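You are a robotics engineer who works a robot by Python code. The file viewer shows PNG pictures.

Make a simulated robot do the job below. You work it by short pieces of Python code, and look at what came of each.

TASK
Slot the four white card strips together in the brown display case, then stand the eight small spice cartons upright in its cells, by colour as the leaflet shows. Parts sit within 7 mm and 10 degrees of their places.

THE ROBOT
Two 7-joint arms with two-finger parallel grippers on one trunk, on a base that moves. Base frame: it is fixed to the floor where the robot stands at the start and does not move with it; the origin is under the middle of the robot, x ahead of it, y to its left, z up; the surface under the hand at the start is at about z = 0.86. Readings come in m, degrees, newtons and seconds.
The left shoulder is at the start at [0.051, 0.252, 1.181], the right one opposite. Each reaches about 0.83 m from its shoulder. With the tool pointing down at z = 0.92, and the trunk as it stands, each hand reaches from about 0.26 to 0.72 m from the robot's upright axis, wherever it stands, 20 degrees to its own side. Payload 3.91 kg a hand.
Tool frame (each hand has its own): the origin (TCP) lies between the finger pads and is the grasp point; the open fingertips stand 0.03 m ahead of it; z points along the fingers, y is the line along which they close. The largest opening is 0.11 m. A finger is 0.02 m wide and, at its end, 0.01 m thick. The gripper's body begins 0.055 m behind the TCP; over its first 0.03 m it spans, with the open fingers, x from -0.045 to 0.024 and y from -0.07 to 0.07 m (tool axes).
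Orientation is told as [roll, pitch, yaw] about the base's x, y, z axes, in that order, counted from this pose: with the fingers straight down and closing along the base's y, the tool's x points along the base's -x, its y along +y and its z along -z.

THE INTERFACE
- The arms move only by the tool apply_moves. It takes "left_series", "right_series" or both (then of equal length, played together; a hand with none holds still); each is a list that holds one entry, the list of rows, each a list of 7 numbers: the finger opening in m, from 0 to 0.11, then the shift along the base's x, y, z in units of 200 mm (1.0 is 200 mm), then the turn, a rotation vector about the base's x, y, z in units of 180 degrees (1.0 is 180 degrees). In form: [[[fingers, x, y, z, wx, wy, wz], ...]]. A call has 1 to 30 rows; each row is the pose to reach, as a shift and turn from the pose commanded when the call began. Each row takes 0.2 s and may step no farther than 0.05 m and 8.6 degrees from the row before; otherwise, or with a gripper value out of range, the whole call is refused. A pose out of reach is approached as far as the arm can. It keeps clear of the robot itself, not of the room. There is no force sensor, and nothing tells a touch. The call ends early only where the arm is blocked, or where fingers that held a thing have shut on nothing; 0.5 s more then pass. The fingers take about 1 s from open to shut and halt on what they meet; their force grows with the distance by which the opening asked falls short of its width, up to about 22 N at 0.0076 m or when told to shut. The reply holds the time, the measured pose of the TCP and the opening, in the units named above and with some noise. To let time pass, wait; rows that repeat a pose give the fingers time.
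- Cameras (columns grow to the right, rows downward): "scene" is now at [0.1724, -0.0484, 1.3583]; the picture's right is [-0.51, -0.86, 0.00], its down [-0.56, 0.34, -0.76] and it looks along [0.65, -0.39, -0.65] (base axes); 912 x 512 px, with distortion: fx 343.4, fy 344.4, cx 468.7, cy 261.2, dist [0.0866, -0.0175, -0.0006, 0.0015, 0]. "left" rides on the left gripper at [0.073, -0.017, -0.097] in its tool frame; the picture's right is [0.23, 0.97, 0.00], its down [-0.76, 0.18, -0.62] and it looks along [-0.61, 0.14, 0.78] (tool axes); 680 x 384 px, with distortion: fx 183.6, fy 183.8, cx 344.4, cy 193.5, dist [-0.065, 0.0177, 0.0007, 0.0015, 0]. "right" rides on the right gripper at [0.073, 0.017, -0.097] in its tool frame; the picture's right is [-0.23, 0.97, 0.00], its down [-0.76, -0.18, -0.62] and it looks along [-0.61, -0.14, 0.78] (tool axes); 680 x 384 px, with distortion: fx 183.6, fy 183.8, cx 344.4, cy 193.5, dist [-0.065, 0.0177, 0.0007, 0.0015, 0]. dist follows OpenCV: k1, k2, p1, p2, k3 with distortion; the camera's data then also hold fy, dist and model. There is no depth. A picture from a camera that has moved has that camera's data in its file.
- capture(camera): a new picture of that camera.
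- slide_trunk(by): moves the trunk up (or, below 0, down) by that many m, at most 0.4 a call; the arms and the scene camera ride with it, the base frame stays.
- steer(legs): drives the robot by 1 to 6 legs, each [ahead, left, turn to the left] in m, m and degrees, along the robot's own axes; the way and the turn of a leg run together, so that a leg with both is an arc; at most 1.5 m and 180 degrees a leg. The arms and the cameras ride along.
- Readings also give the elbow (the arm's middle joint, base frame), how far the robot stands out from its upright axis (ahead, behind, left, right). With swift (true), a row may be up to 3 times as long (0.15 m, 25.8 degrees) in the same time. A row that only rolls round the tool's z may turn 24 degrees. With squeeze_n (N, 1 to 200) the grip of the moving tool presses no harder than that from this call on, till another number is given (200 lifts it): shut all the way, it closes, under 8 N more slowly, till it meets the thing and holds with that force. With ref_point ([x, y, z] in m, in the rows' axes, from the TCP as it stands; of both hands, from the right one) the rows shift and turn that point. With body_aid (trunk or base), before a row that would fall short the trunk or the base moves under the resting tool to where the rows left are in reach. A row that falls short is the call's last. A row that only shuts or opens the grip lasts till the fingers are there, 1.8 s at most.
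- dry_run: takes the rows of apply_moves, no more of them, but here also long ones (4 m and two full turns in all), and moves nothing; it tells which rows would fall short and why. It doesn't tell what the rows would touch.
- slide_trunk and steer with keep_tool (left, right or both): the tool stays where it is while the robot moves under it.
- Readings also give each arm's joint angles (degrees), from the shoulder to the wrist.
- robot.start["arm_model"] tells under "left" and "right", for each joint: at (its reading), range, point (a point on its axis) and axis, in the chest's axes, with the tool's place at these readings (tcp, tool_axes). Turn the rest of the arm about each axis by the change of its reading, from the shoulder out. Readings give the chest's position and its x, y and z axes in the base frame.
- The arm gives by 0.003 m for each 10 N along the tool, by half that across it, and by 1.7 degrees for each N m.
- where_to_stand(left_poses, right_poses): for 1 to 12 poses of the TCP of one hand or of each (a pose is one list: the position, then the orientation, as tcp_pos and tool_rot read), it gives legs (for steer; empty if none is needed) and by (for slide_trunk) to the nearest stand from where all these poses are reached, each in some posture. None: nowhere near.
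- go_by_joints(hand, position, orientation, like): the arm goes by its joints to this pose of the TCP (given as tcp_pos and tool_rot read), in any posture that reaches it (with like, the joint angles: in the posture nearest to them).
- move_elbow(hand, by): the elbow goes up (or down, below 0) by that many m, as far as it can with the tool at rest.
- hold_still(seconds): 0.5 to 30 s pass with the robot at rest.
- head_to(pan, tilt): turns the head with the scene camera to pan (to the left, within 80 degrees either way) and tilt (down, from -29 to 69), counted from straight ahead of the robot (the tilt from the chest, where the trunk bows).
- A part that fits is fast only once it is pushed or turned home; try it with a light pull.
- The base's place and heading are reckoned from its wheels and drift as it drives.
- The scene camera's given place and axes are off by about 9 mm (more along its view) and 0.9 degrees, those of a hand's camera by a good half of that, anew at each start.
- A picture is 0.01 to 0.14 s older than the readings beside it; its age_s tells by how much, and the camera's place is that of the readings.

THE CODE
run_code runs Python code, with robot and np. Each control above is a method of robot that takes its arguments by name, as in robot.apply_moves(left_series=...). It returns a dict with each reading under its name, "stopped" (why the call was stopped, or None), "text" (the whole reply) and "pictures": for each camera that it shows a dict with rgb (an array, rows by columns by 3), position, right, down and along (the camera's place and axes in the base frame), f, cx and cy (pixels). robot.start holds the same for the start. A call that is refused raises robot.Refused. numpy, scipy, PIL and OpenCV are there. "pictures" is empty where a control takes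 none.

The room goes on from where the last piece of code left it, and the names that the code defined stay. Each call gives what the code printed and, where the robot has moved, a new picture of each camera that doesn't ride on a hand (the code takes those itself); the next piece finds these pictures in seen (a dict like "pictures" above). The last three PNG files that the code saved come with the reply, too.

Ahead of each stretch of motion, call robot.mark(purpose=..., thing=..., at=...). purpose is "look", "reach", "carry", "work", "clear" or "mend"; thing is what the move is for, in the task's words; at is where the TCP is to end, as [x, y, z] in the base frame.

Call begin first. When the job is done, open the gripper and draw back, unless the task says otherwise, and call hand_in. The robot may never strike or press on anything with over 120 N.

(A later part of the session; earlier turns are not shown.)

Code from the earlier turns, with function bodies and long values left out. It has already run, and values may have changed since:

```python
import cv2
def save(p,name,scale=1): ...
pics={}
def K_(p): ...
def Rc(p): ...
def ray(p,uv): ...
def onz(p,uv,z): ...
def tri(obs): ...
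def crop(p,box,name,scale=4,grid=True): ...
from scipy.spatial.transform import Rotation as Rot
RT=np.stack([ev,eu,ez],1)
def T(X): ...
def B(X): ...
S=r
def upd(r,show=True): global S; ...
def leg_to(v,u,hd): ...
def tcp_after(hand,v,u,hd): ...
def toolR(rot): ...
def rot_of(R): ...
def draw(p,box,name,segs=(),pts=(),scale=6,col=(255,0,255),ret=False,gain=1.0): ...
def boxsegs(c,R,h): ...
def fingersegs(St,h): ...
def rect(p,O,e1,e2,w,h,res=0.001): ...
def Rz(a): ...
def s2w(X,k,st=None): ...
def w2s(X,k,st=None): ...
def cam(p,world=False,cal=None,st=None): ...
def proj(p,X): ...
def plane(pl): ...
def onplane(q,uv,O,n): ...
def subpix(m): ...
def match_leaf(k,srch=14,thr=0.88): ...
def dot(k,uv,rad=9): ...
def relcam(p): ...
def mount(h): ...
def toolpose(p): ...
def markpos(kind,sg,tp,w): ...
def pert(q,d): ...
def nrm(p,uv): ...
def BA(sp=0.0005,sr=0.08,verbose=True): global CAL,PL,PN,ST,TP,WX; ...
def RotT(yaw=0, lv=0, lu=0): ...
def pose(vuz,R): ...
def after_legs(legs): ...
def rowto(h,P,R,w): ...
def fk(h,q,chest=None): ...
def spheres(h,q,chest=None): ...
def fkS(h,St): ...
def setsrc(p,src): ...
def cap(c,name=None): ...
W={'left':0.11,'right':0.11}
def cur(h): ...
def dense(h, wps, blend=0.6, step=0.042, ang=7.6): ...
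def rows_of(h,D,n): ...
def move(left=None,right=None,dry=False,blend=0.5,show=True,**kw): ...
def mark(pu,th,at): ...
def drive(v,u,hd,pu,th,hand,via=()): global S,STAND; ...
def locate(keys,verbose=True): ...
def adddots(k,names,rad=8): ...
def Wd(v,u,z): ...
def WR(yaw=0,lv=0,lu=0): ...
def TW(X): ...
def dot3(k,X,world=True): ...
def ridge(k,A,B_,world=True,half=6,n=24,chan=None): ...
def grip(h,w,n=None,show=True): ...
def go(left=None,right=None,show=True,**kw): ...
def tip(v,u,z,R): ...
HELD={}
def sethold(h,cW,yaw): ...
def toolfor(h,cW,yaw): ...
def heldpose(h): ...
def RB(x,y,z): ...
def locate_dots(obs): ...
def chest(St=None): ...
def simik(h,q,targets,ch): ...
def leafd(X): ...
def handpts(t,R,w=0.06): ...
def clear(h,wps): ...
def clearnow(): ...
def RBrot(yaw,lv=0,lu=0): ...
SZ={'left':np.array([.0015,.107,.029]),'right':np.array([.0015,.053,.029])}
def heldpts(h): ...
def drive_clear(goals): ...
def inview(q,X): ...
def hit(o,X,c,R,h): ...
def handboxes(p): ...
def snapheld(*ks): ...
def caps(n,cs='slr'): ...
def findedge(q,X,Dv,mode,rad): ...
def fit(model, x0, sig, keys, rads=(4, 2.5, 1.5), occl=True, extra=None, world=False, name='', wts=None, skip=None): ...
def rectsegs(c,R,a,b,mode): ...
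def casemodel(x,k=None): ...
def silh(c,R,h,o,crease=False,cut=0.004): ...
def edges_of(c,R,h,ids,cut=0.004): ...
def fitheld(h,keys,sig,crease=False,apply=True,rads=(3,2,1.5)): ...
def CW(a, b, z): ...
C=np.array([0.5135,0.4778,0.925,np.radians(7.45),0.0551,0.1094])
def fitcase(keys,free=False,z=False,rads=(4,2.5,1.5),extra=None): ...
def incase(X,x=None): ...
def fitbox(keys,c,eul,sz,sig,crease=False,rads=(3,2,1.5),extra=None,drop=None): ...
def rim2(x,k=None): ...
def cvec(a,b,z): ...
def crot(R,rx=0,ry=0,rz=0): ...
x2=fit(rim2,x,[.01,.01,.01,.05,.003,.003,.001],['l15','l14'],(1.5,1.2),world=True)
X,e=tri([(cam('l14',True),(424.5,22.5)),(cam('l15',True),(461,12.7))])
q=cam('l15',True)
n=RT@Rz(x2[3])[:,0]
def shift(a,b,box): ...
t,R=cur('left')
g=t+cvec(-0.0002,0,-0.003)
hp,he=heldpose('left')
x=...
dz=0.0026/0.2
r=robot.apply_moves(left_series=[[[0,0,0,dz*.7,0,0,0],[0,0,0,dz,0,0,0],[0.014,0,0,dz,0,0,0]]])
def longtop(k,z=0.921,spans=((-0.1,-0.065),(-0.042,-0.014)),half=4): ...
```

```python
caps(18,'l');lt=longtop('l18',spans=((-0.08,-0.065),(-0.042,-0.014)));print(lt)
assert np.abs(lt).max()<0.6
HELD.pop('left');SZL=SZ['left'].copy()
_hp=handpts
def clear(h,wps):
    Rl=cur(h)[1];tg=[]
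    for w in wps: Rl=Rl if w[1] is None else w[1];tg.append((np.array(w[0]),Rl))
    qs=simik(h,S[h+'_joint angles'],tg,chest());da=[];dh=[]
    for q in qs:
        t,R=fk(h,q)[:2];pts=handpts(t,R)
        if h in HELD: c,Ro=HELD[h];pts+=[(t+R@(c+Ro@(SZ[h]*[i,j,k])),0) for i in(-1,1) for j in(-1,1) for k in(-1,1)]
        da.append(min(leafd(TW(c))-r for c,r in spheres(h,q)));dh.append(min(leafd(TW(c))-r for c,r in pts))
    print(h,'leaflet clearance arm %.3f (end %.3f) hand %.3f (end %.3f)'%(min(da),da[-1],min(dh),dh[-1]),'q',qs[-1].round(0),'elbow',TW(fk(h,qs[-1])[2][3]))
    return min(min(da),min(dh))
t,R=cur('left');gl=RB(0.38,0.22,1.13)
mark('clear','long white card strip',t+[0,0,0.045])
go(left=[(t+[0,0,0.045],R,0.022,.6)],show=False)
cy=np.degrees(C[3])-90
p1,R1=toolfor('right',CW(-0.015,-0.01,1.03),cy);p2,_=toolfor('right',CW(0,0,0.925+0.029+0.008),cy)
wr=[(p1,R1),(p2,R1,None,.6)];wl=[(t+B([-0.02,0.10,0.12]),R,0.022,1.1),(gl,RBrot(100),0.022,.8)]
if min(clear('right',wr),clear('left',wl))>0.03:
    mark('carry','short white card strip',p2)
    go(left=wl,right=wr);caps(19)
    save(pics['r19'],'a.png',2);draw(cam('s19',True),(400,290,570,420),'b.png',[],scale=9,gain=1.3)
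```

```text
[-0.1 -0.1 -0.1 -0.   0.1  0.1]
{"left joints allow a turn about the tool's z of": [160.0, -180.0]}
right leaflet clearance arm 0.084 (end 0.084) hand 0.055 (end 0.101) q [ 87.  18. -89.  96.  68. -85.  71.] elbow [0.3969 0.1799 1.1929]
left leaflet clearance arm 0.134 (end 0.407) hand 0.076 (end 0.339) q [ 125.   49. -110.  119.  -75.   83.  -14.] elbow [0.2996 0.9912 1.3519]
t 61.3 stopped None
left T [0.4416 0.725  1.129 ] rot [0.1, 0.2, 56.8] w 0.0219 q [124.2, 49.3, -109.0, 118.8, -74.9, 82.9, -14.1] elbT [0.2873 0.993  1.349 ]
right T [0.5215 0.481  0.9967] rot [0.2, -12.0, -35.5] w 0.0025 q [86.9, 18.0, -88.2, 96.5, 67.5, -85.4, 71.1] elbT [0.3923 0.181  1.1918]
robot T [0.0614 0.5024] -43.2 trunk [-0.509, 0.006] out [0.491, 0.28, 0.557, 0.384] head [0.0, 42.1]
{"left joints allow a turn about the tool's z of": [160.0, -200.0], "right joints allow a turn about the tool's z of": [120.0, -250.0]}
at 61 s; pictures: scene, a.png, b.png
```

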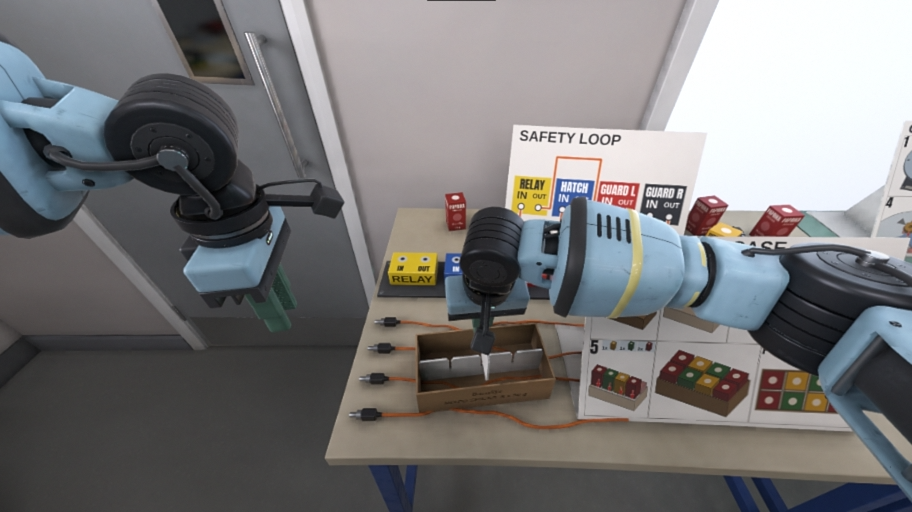

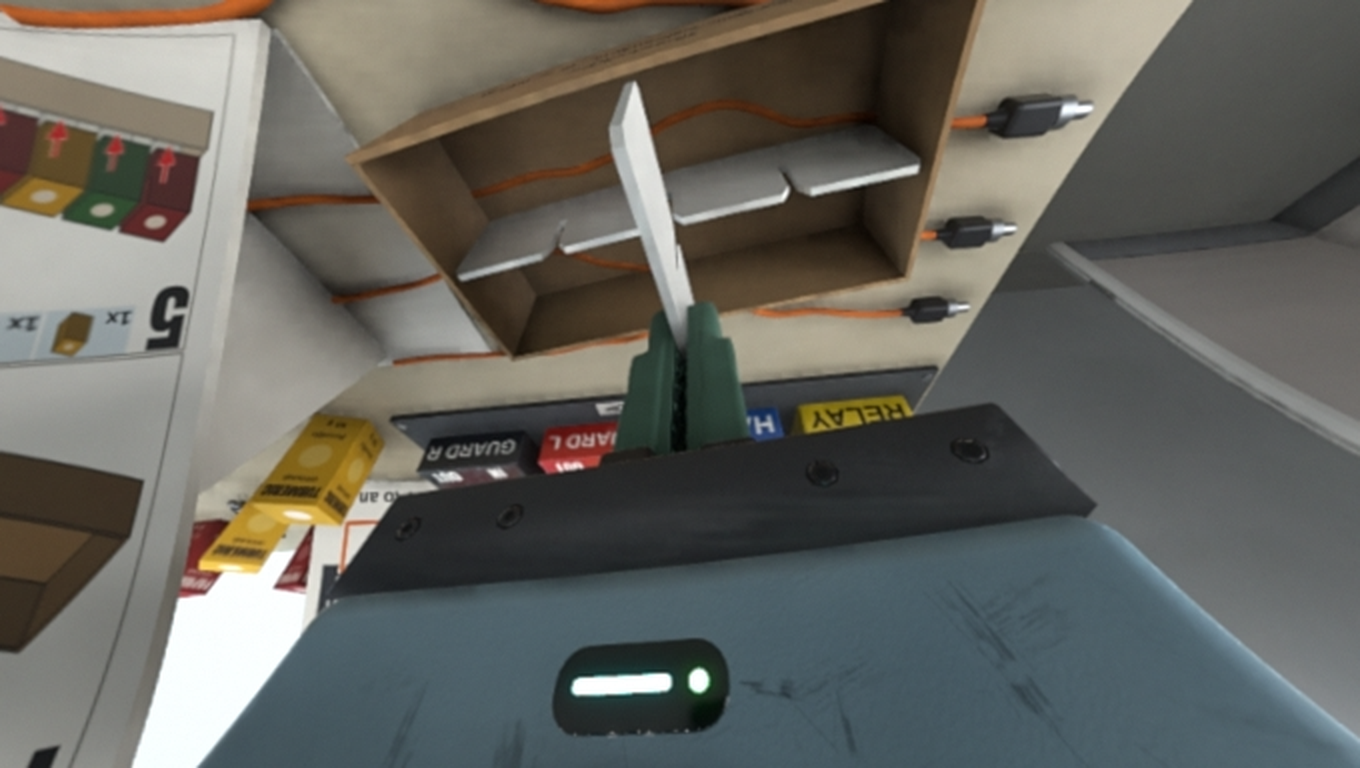

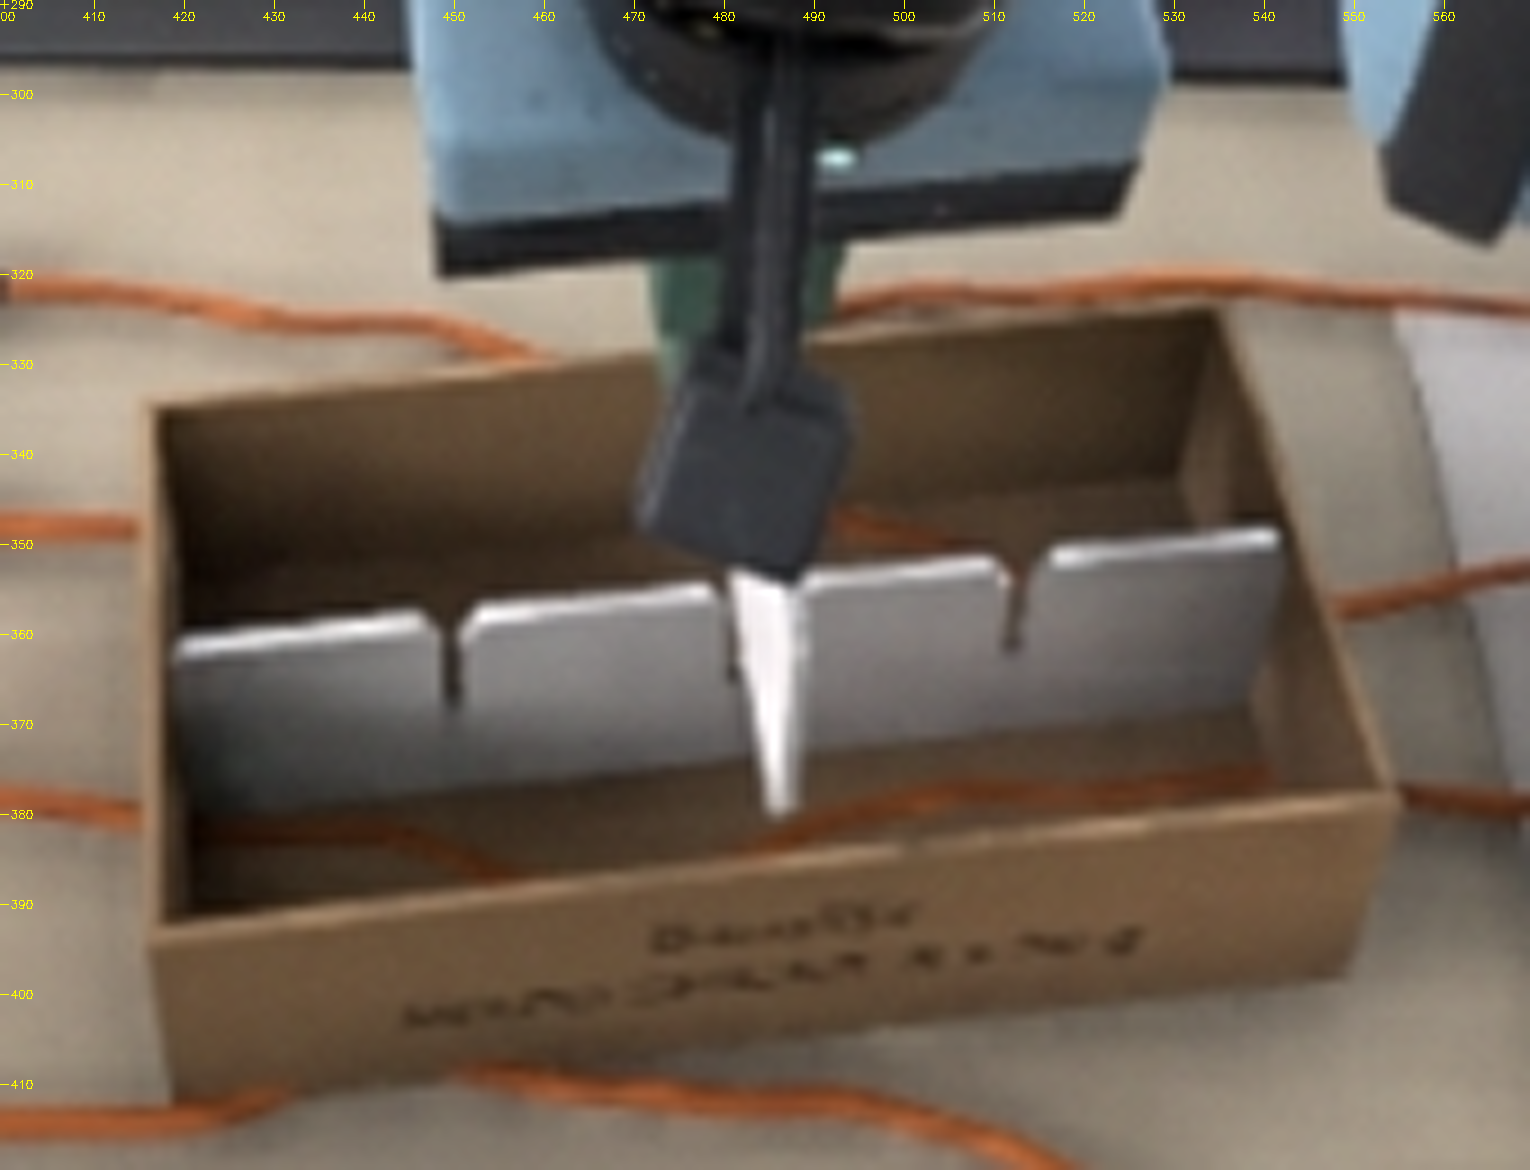

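```python
def longmodel(x,k=None):
    # x: v,u,z(top),yaw ; front face outline and far top edge
    c=B(x[:3]);R=RT@Rz(x[3]);P=lambda a,b,z:c+R@[a,b,z];o=[]
    for b0,b1 in[(-.103,-.061),(-.048,-.007),(.007,.048),(.061,.103)]: o.append((P(.0015,b0,0),P(.0015,b1,0),'edge'))
    o.append((P(-.0015,-.10,-.0586),P(-.0015,.10,-.0586),'edge'))
    return o
hp,he=heldpose('right');print('by readings',incase(hp)*1000,he)
longbox=lambda x:[(B([x[0],x[1],x[2]-0.032]),RT@Rz(x[3]),[.002,.107,.03])]
x=fit(rim2,[*C[:4],0.0551,0.1094,0.0015],[.01,.01,.01,.05,.002,1e-6,1e-6],['r19'],(1.6,1.2,1.2),world=True);print(x,np.degrees(x[3]),incase(hp,x)*1000)
xl=fit(longmodel,[x[0],x[1],x[2]-.003,x[3]],[.01,1e-6,.005,.05],['r19'],(2,1.5),world=True);print(xl,np.degrees(xl[3]),incase(hp,xl)*1000)
def stripout(c,R,hl,hh,slots,up,side):
    P=[(-hl,-hh+.004),(-hl,hh-.004),(-hl+.004,hh)]
    for s_ in slots: P+=[(s_-.006,hh),(s_-.002,hh-.005),(s_-.002,0),(s_+.002,0),(s_+.002,hh-.005),(s_+.006,hh)]
    P+=[(hl-.004,hh),(hl,hh-.004),(hl,-hh+.004),(hl-.004,-hh),(-hl+.004,-hh),(-hl,-hh+.004)]
    P=[c+R@[side*.0015,b,z*up] for b,z in P];return list(zip(P[:-1],P[1:]))
sg=stripout(B([xl[0],xl[1],xl[2]-.0293]),RT@Rz(xl[3]),.1072,.0293,[-.0543,0,.0543],1,-1)
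sg+=stripout(B(hp),RT@Rot.from_euler('xyz',he,degrees=True).as_matrix(),SZ['right'][1],.0293,[0],-1,-1)
sg+=[s[:2] for s in rim2(x)]
a=draw(cam('r19',True),(220,25,420,180),'',sg,scale=7,ret=True);b=draw(cam('r19',True),(290,25,370,180),'',[],scale=7,ret=True)
save(np.hstack([a,b]),'a.png')
a=draw(cam('s19',True),(440,335,520,390),'',sg,scale=12,ret=True);b=draw(cam('s19',True),(440,335,520,390),'',[],scale=12,ret=True)
save(np.hstack([a,b]),'b.png')
```

```text
by readings [ -0.5355   0.389  962.637 ] [ -0.2135   0.046  -82.6801]
 {'r19': (173, 0.09)}
[0.5138 0.4779 0.9245 0.1284 0.0546 0.1094 0.0015] 7.355298476084111 [ -0.8027   0.2801 962.637 ]
 {'r19': (63, 0.07)}
[0.5149 0.4779 0.9221 0.1263] 7.234423525662237 [ -1.9259   0.4209 962.637 ]
at 61 s; pictures: a.png, b.png
```

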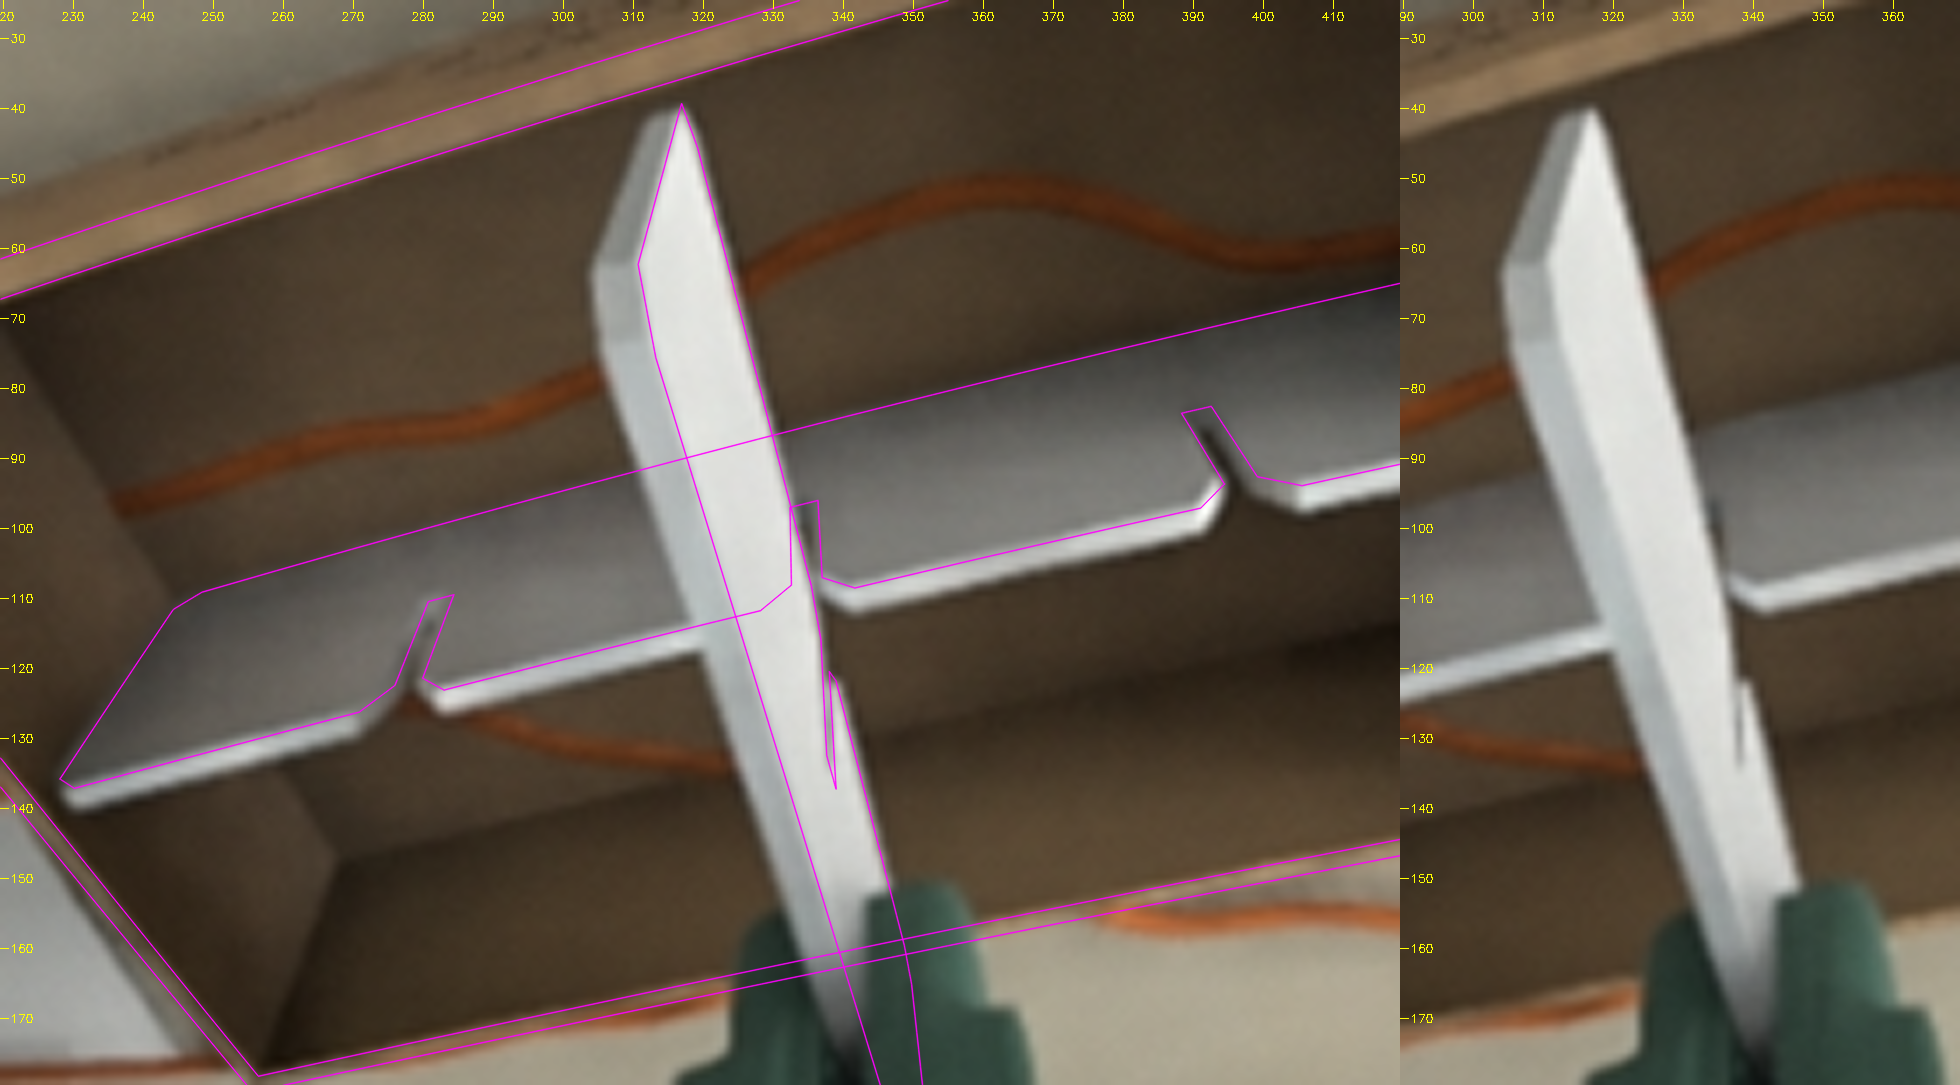

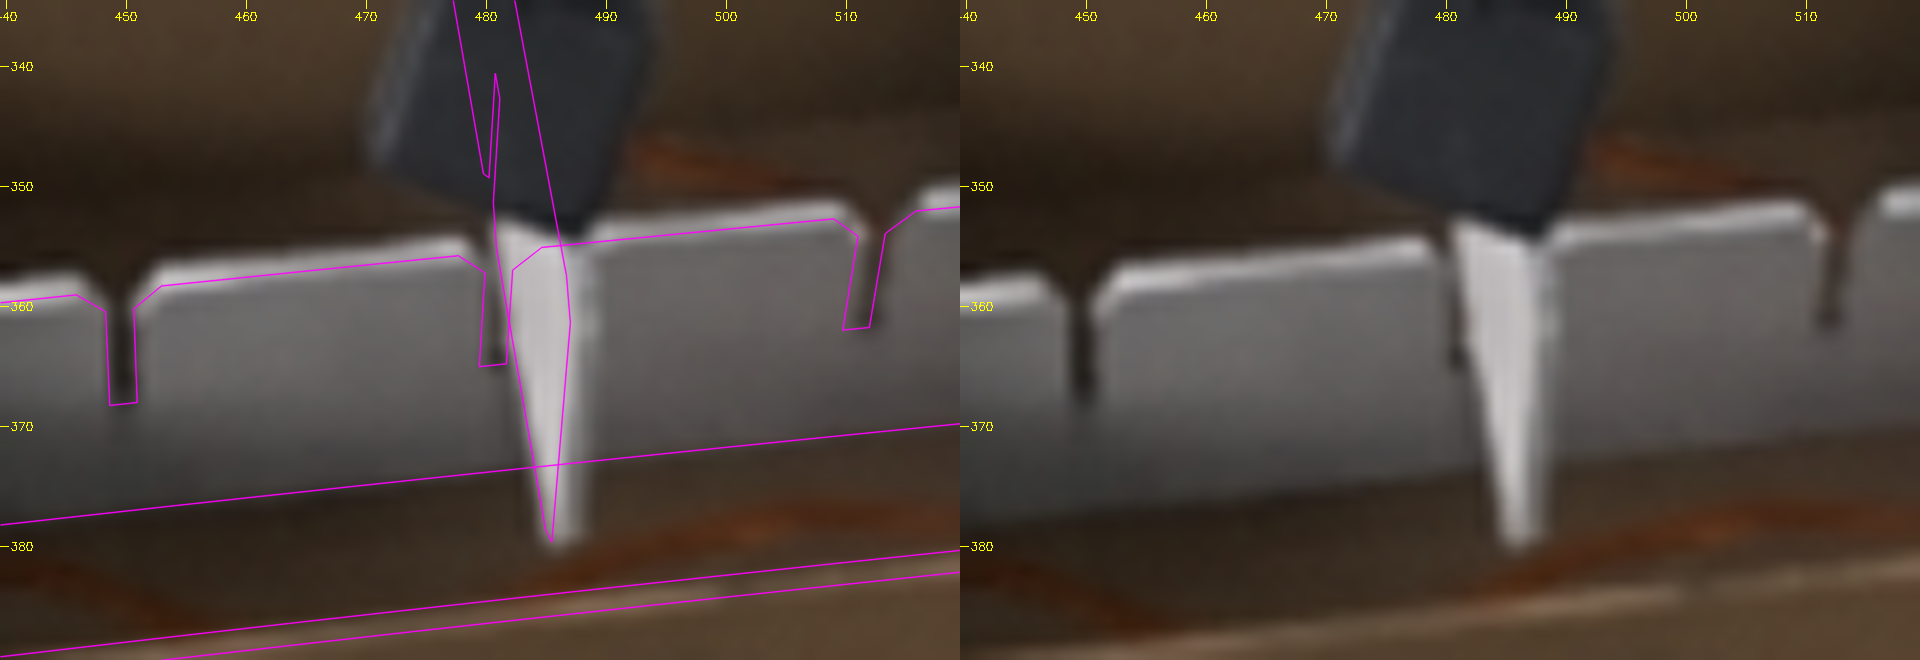

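```python
C=np.array([0.5136,0.4778,0.9243,np.radians(7.35),0.0547,0.1094]);XL=xl.copy()
t,R=cur('right');d=cvec(0.0012,-0.0004,0);g=t+d+[0,0,-0.019]
mark('work','short white card strip',g)
go(right=[(t+d+[0,0,-0.004],R,None,.12),(g,R,None,.12)],show=False);caps(20)
def check_cross(h,k):
    hp,he=heldpose(h);print('by readings',incase(hp)*1000,he)
    x=fit(rim2,[*C[:6],0.0015],[.01,.01,.01,.05,1e-6,1e-6,1e-6],[k],(2,1.5,1.2),world=True);print(x[:3],np.degrees(x[3]),'vs case',incase(hp,x)*1000)
    xl=fit(longmodel,[x[0]+.0007,x[1],x[2]-.0024,x[3]],[.01,1e-6,.005,.05],[k],(2,1.5),world=True);print(xl[:3],np.degrees(xl[3]),'vs long',incase(hp,xl)*1000)
    sg=stripout(B([xl[0],xl[1],xl[2]-.0293]),RT@Rz(xl[3]),.1072,.0293,[-.0543,0,.0543],1,-1)
    sg+=stripout(B(hp),RT@Rot.from_euler('xyz',he,degrees=True).as_matrix(),SZ[h][1],.0293,[0],-1,-1 if h=='right' else 1)
    sg+=[s[:2] for s in rim2(x)]
    draw(cam(k,True),(190,0,490,200),'a.png',sg,scale=6)
    return hp,he,x,xl
hp,he,x,xl=check_cross('right','r20')
```

```text
{"right joints allow a turn about the tool's z of": [130.0, -250.0]}
by readings [ -0.647    0.7612 942.837 ] [ -0.2135   0.046  -82.6801]
 {'r20': (172, 0.13)}
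[0.5126 0.4782 0.9233] 7.353816895694527 vs case [  0.2867   0.2037 942.837 ]
 {'r20': (63, 0.05)}
[0.5136 0.4782 0.9211] 7.210726807233891 vs long [ -0.7009   0.3293 942.837 ]
at 63 s; pictures: scene, a.png
```

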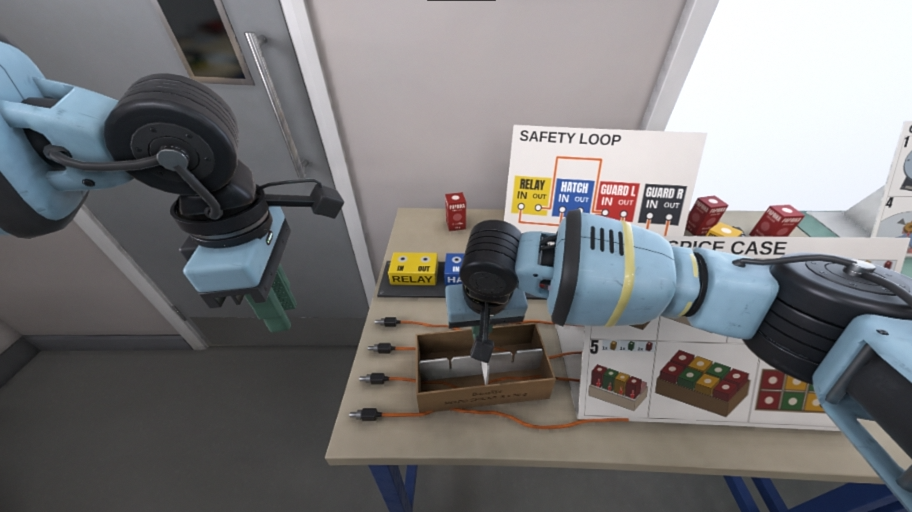

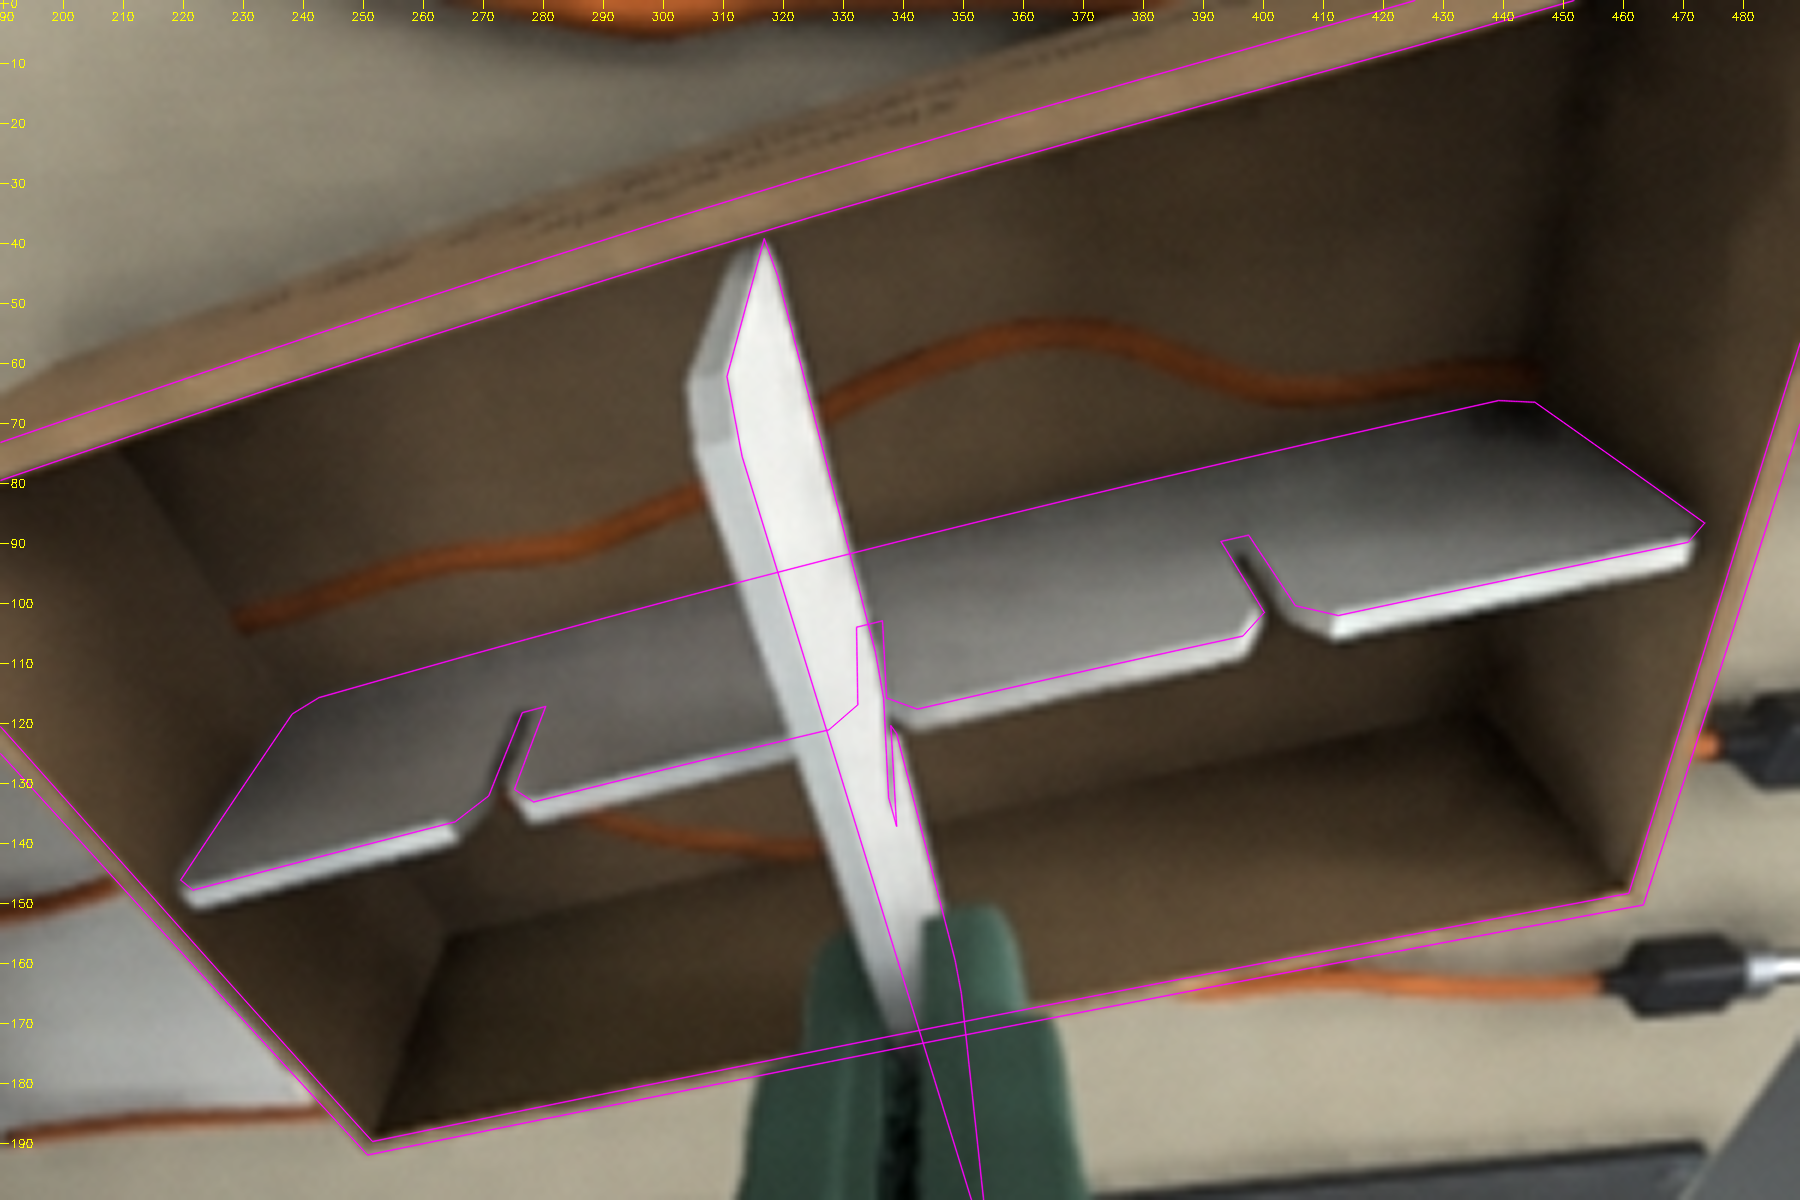

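```python
t,R=cur('right');d=cvec(0.0001,-0.0003,0);dz=xl[2]-0.0293-hp[2]-0.001;g=t+d+[0,0,dz]
mark('work','short white card strip',g)
go(right=[(t+d+[0,0,-0.01],R,None,.2),(g+[0,0,.005],R,None,.2),(g,R,None,.1)],show=False);caps(21)
print('err',T(cur('right')[0]-g)*1000)
hp,he,x,xl=check_cross('right','r21');print('top above long top',(hp[2]+.0293-xl[2])*1000)
```

```text
{"right joints allow a turn about the tool's z of": [150.0, -250.0]}
!! off right [0.0017 0.0001 0.0025]
err [1.6937 0.0908 2.4585]
by readings [  1.1435   0.1867 893.2371] [ -0.2132  -0.1496 -82.6216]
 {'r21': (140, 0.13)}
[0.5144 0.4777 0.9235] 7.423555202494832 vs case [  0.3998   0.3408 893.2371]
 {'r21': (67, 0.08)}
[0.5156 0.4777 0.9211] 7.407797894605332 vs long [ -0.8145   0.4988 893.2371]
top above long top 1.4060637239621254
at 65 s; pictures: scene, a.png
```

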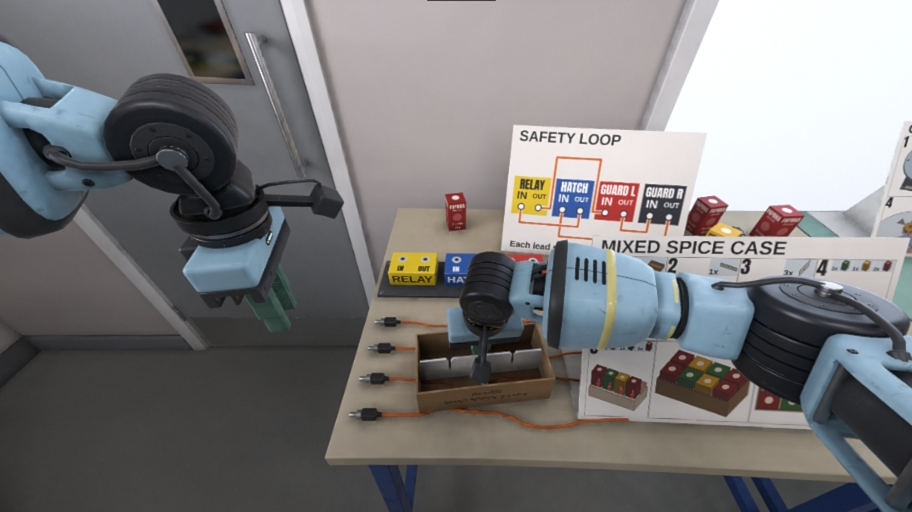

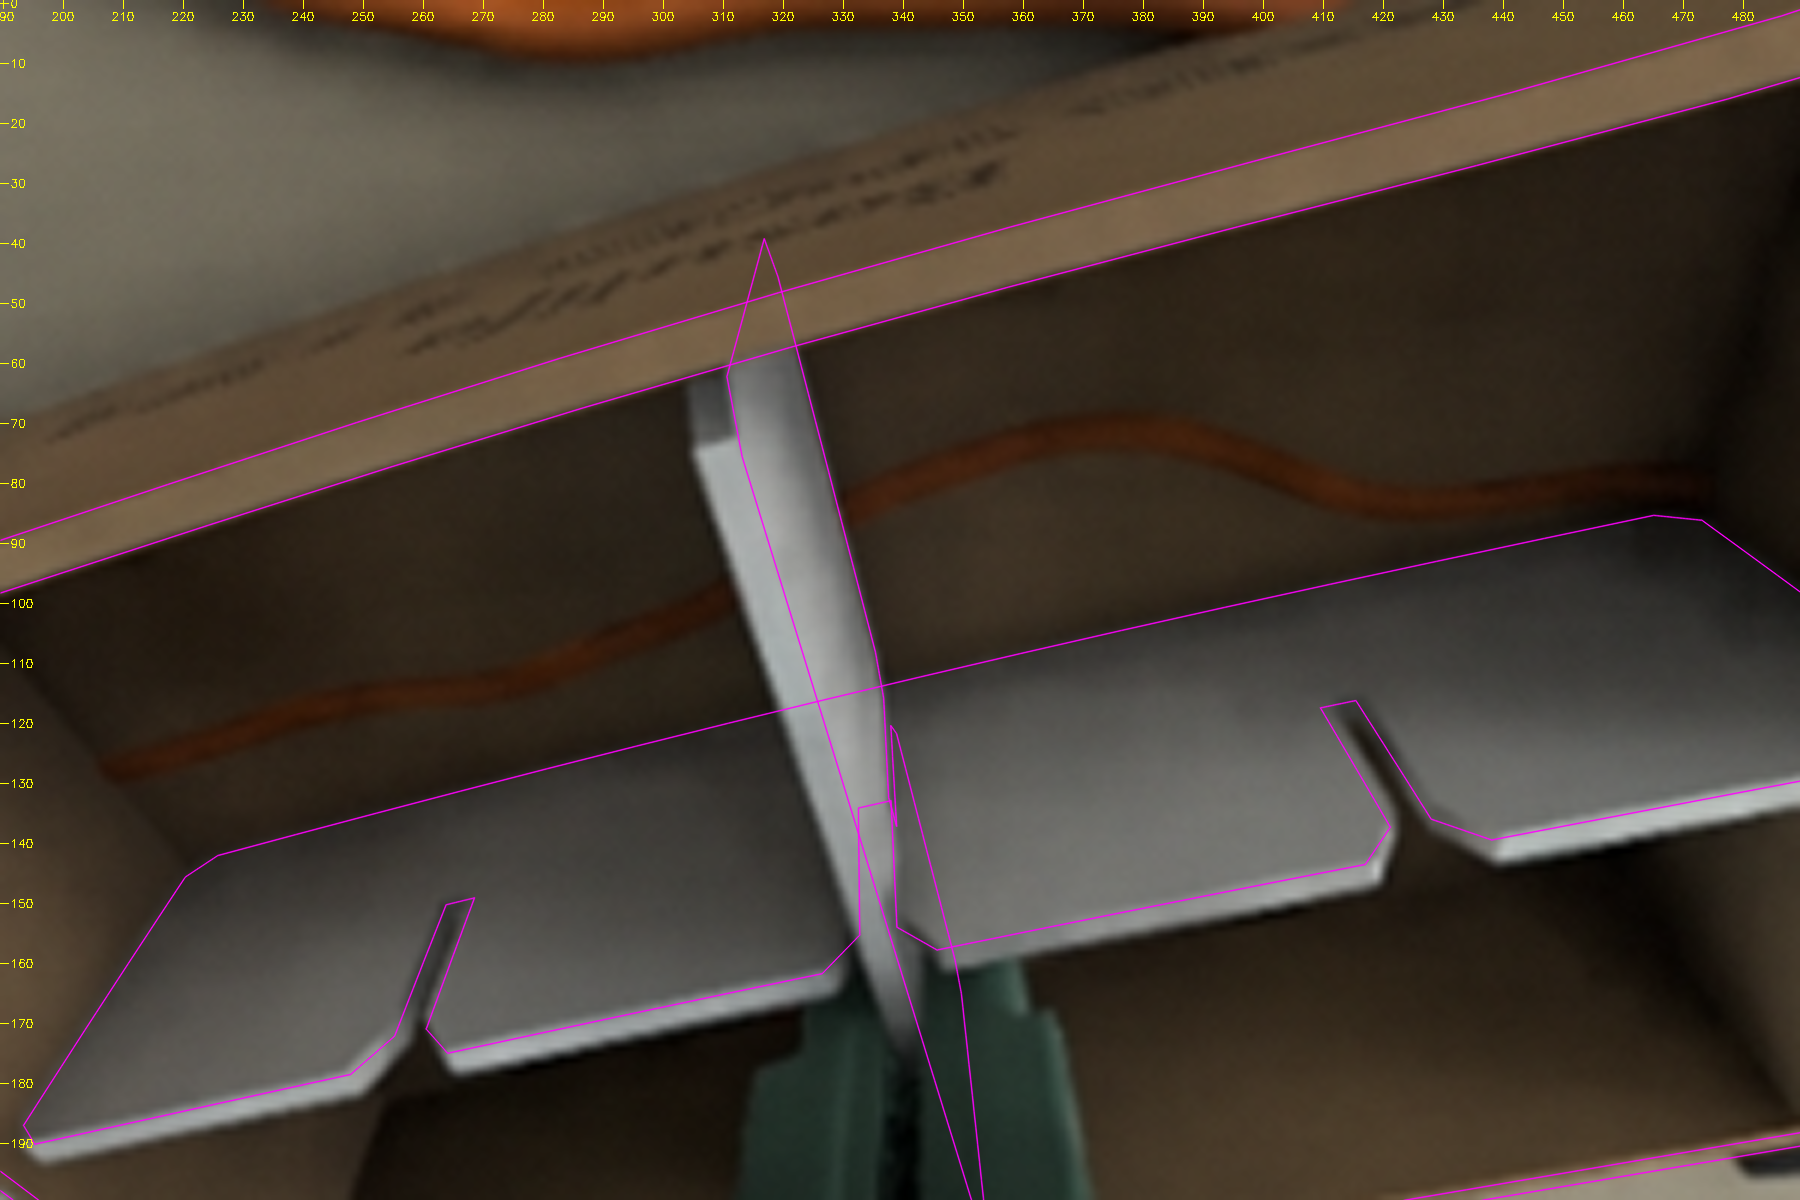

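```python
def release(h,w,ease=0.0):
    dz=ease/0.2;rows=([[W[h],0,0,dz,0,0,0]] if ease else [])+[[w,0,0,dz,0,0,0]]
    r=robot.apply_moves(**{h+'_series':[rows]});W[h]=w;upd(r,False);HELD.pop(h,None);print('released',r[h+'_width'],r['stopped'])
t,R=cur('right');g=RB(0.29,-0.22,1.13)
mark('clear','short white card strip',g)
release('right',0.018,0.002)
wr=[(t+[0,0,0.045],R,0.02,.6),(t+B([-0.06,-0.02,0.12]),R,0.022),(g,RBrot(75),0.022)]
if clear('right',wr)>0.03:
    go(right=wr);caps(22)
    draw(cam('s22',True),(400,310,570,420),'a.png',[],scale=9,gain=1.3)
    goals=[(0.075,-0.15,-0.3),(0.12,-0.43,-15.3)]
    drive_clear(goals);drive_clear([(0.12,-0.43,-15.3)]);drive_clear([(0.125,-0.45,-5.3)])
```

```text
released 0.0184 None
right leaflet clearance arm 0.065 (end 0.237) hand 0.083 (end 0.147) q [  99.   57.  -76.  138.  101. -100.    6.] elbow [ 0.2819 -0.0095  1.263 ]
t 69.0 stopped None
left T [0.4405 0.7249 1.1305] rot [0.2, 0.0, 56.8] w 0.0219 q [124.1, 49.3, -109.1, 118.8, -74.9, 83.0, -14.1] elbT [0.2873 0.993  1.349 ]
right T [0.3513 0.2831 1.1284] rot [0.1, -0.3, 31.4] w 0.0215 q [97.7, 57.5, -74.9, 137.7, 100.7, -99.7, 6.3] elbT [ 0.2763 -0.0103  1.2606]
robot T [0.0614 0.5026] -43.2 trunk [-0.509, 0.006] out [0.438, 0.28, 0.557, 0.586] head [0.0, 42.1]
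{"right joints allow a turn about the tool's z of": [170.0, -180.0]}
drive: leaflet clearance 0.031, table leg 0.300
drive: leaflet clearance -0.002, table leg 0.292
drive: leaflet clearance 0.025, table leg 0.295
at 69 s; pictures: scene, a.png
```

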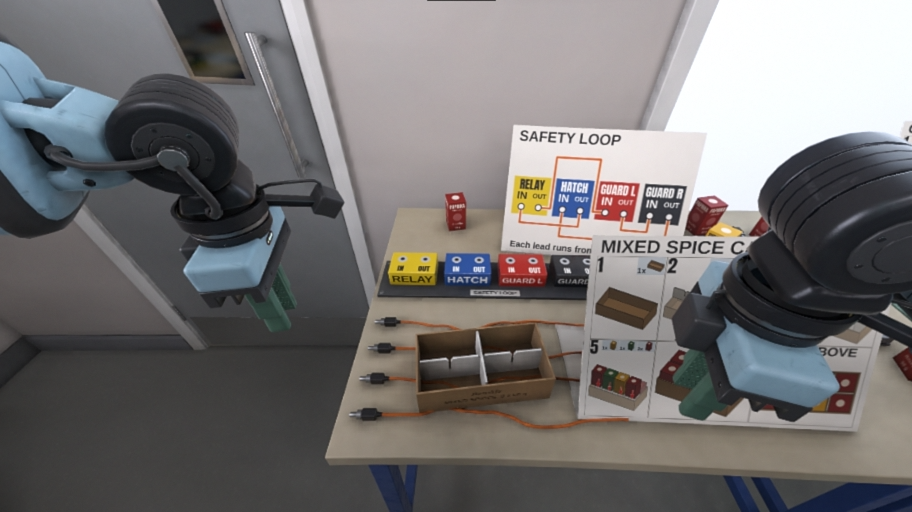

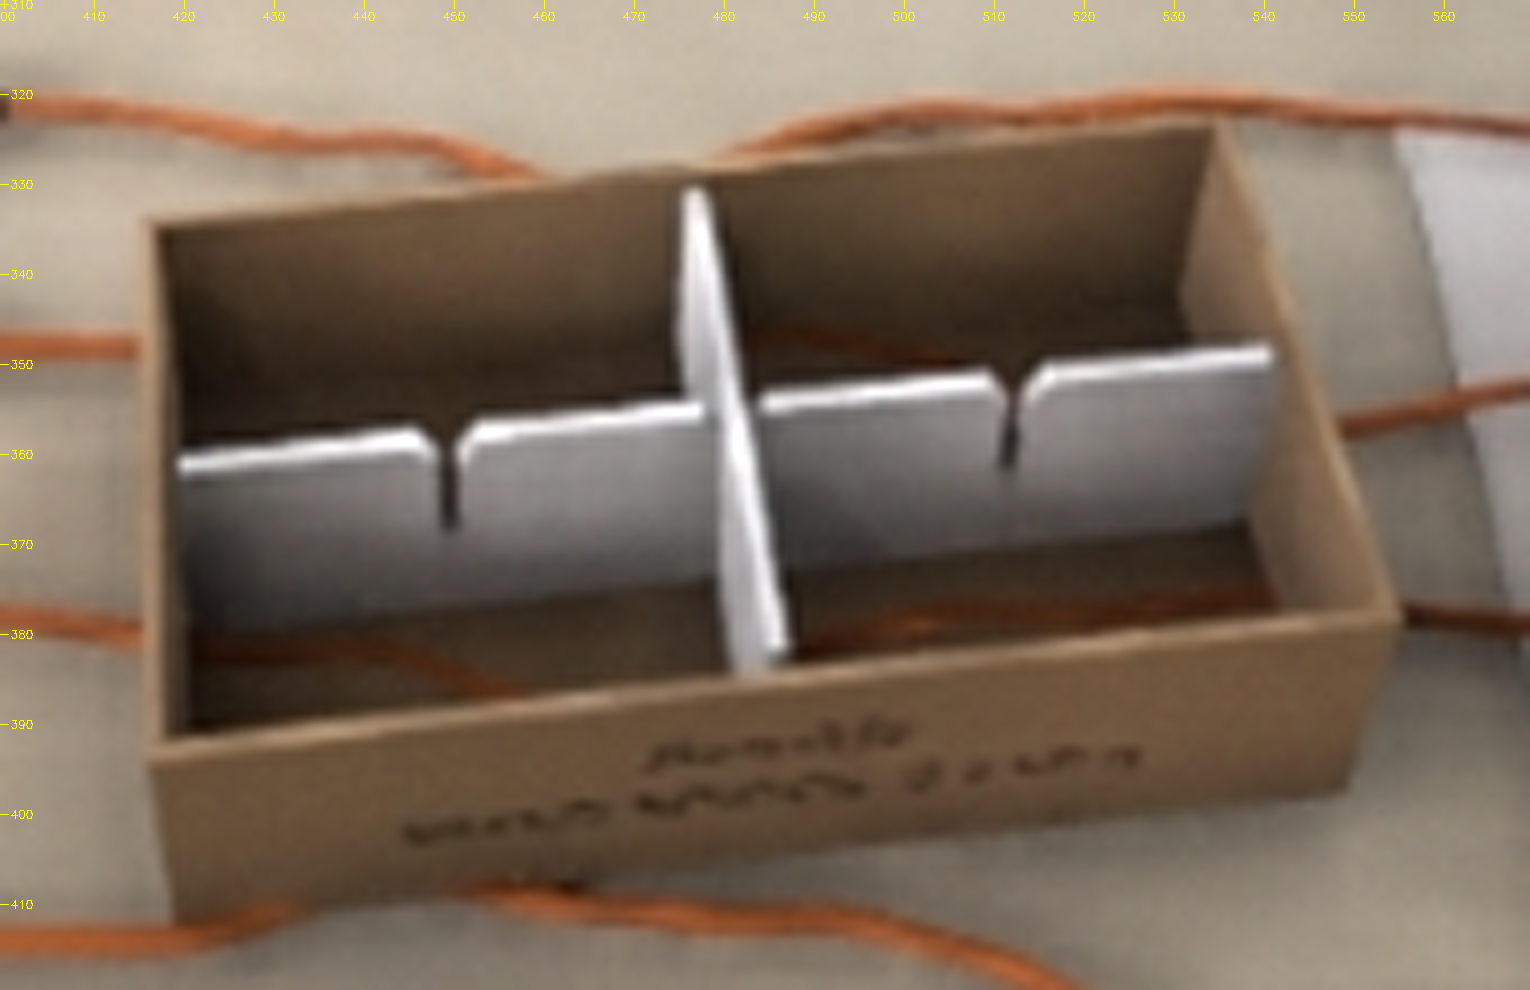

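```python
goals=[(0.05,-0.36,-0.3),(0.12,-0.49,-15.3)]
if drive_clear(goals)>0.05:
    drive(*goals[-1],'reach','short white card strip','left',via=goals[:-1]);caps(23)
    locate(['s23','l23'])
    print('robot',TW([*S['robot x, y, heading'][:2],0]))
    save(pics['l23'],'a.png',2)
```

```text
drive: leaflet clearance 0.091, table leg 0.304
t 78.5 stopped None
left T [ 0.5441 -0.337   1.1294] rot [0.2, 0.1, 42.1] w 0.0219 q [124.1, 49.3, -109.1, 118.9, -75.0, 82.9, -14.1] elbT [ 0.4659 -0.0386  1.3512]
right T [ 0.3458 -0.7432  1.1284] rot [0.3, -0.2, 17.1] w 0.0215 q [97.6, 57.5, -74.9, 137.6, 100.7, -99.8, 5.9] elbT [ 0.1965 -1.0081  1.2614]
robot T [ 0.1236 -0.4565] -58.0 trunk [-0.509, 0.006] out [0.438, 0.28, 0.557, 0.587] head [0.0, 42.1]
no match
robot [ 0.1228 -0.4538  0.    ]
at 79 s; pictures: scene, a.png
```

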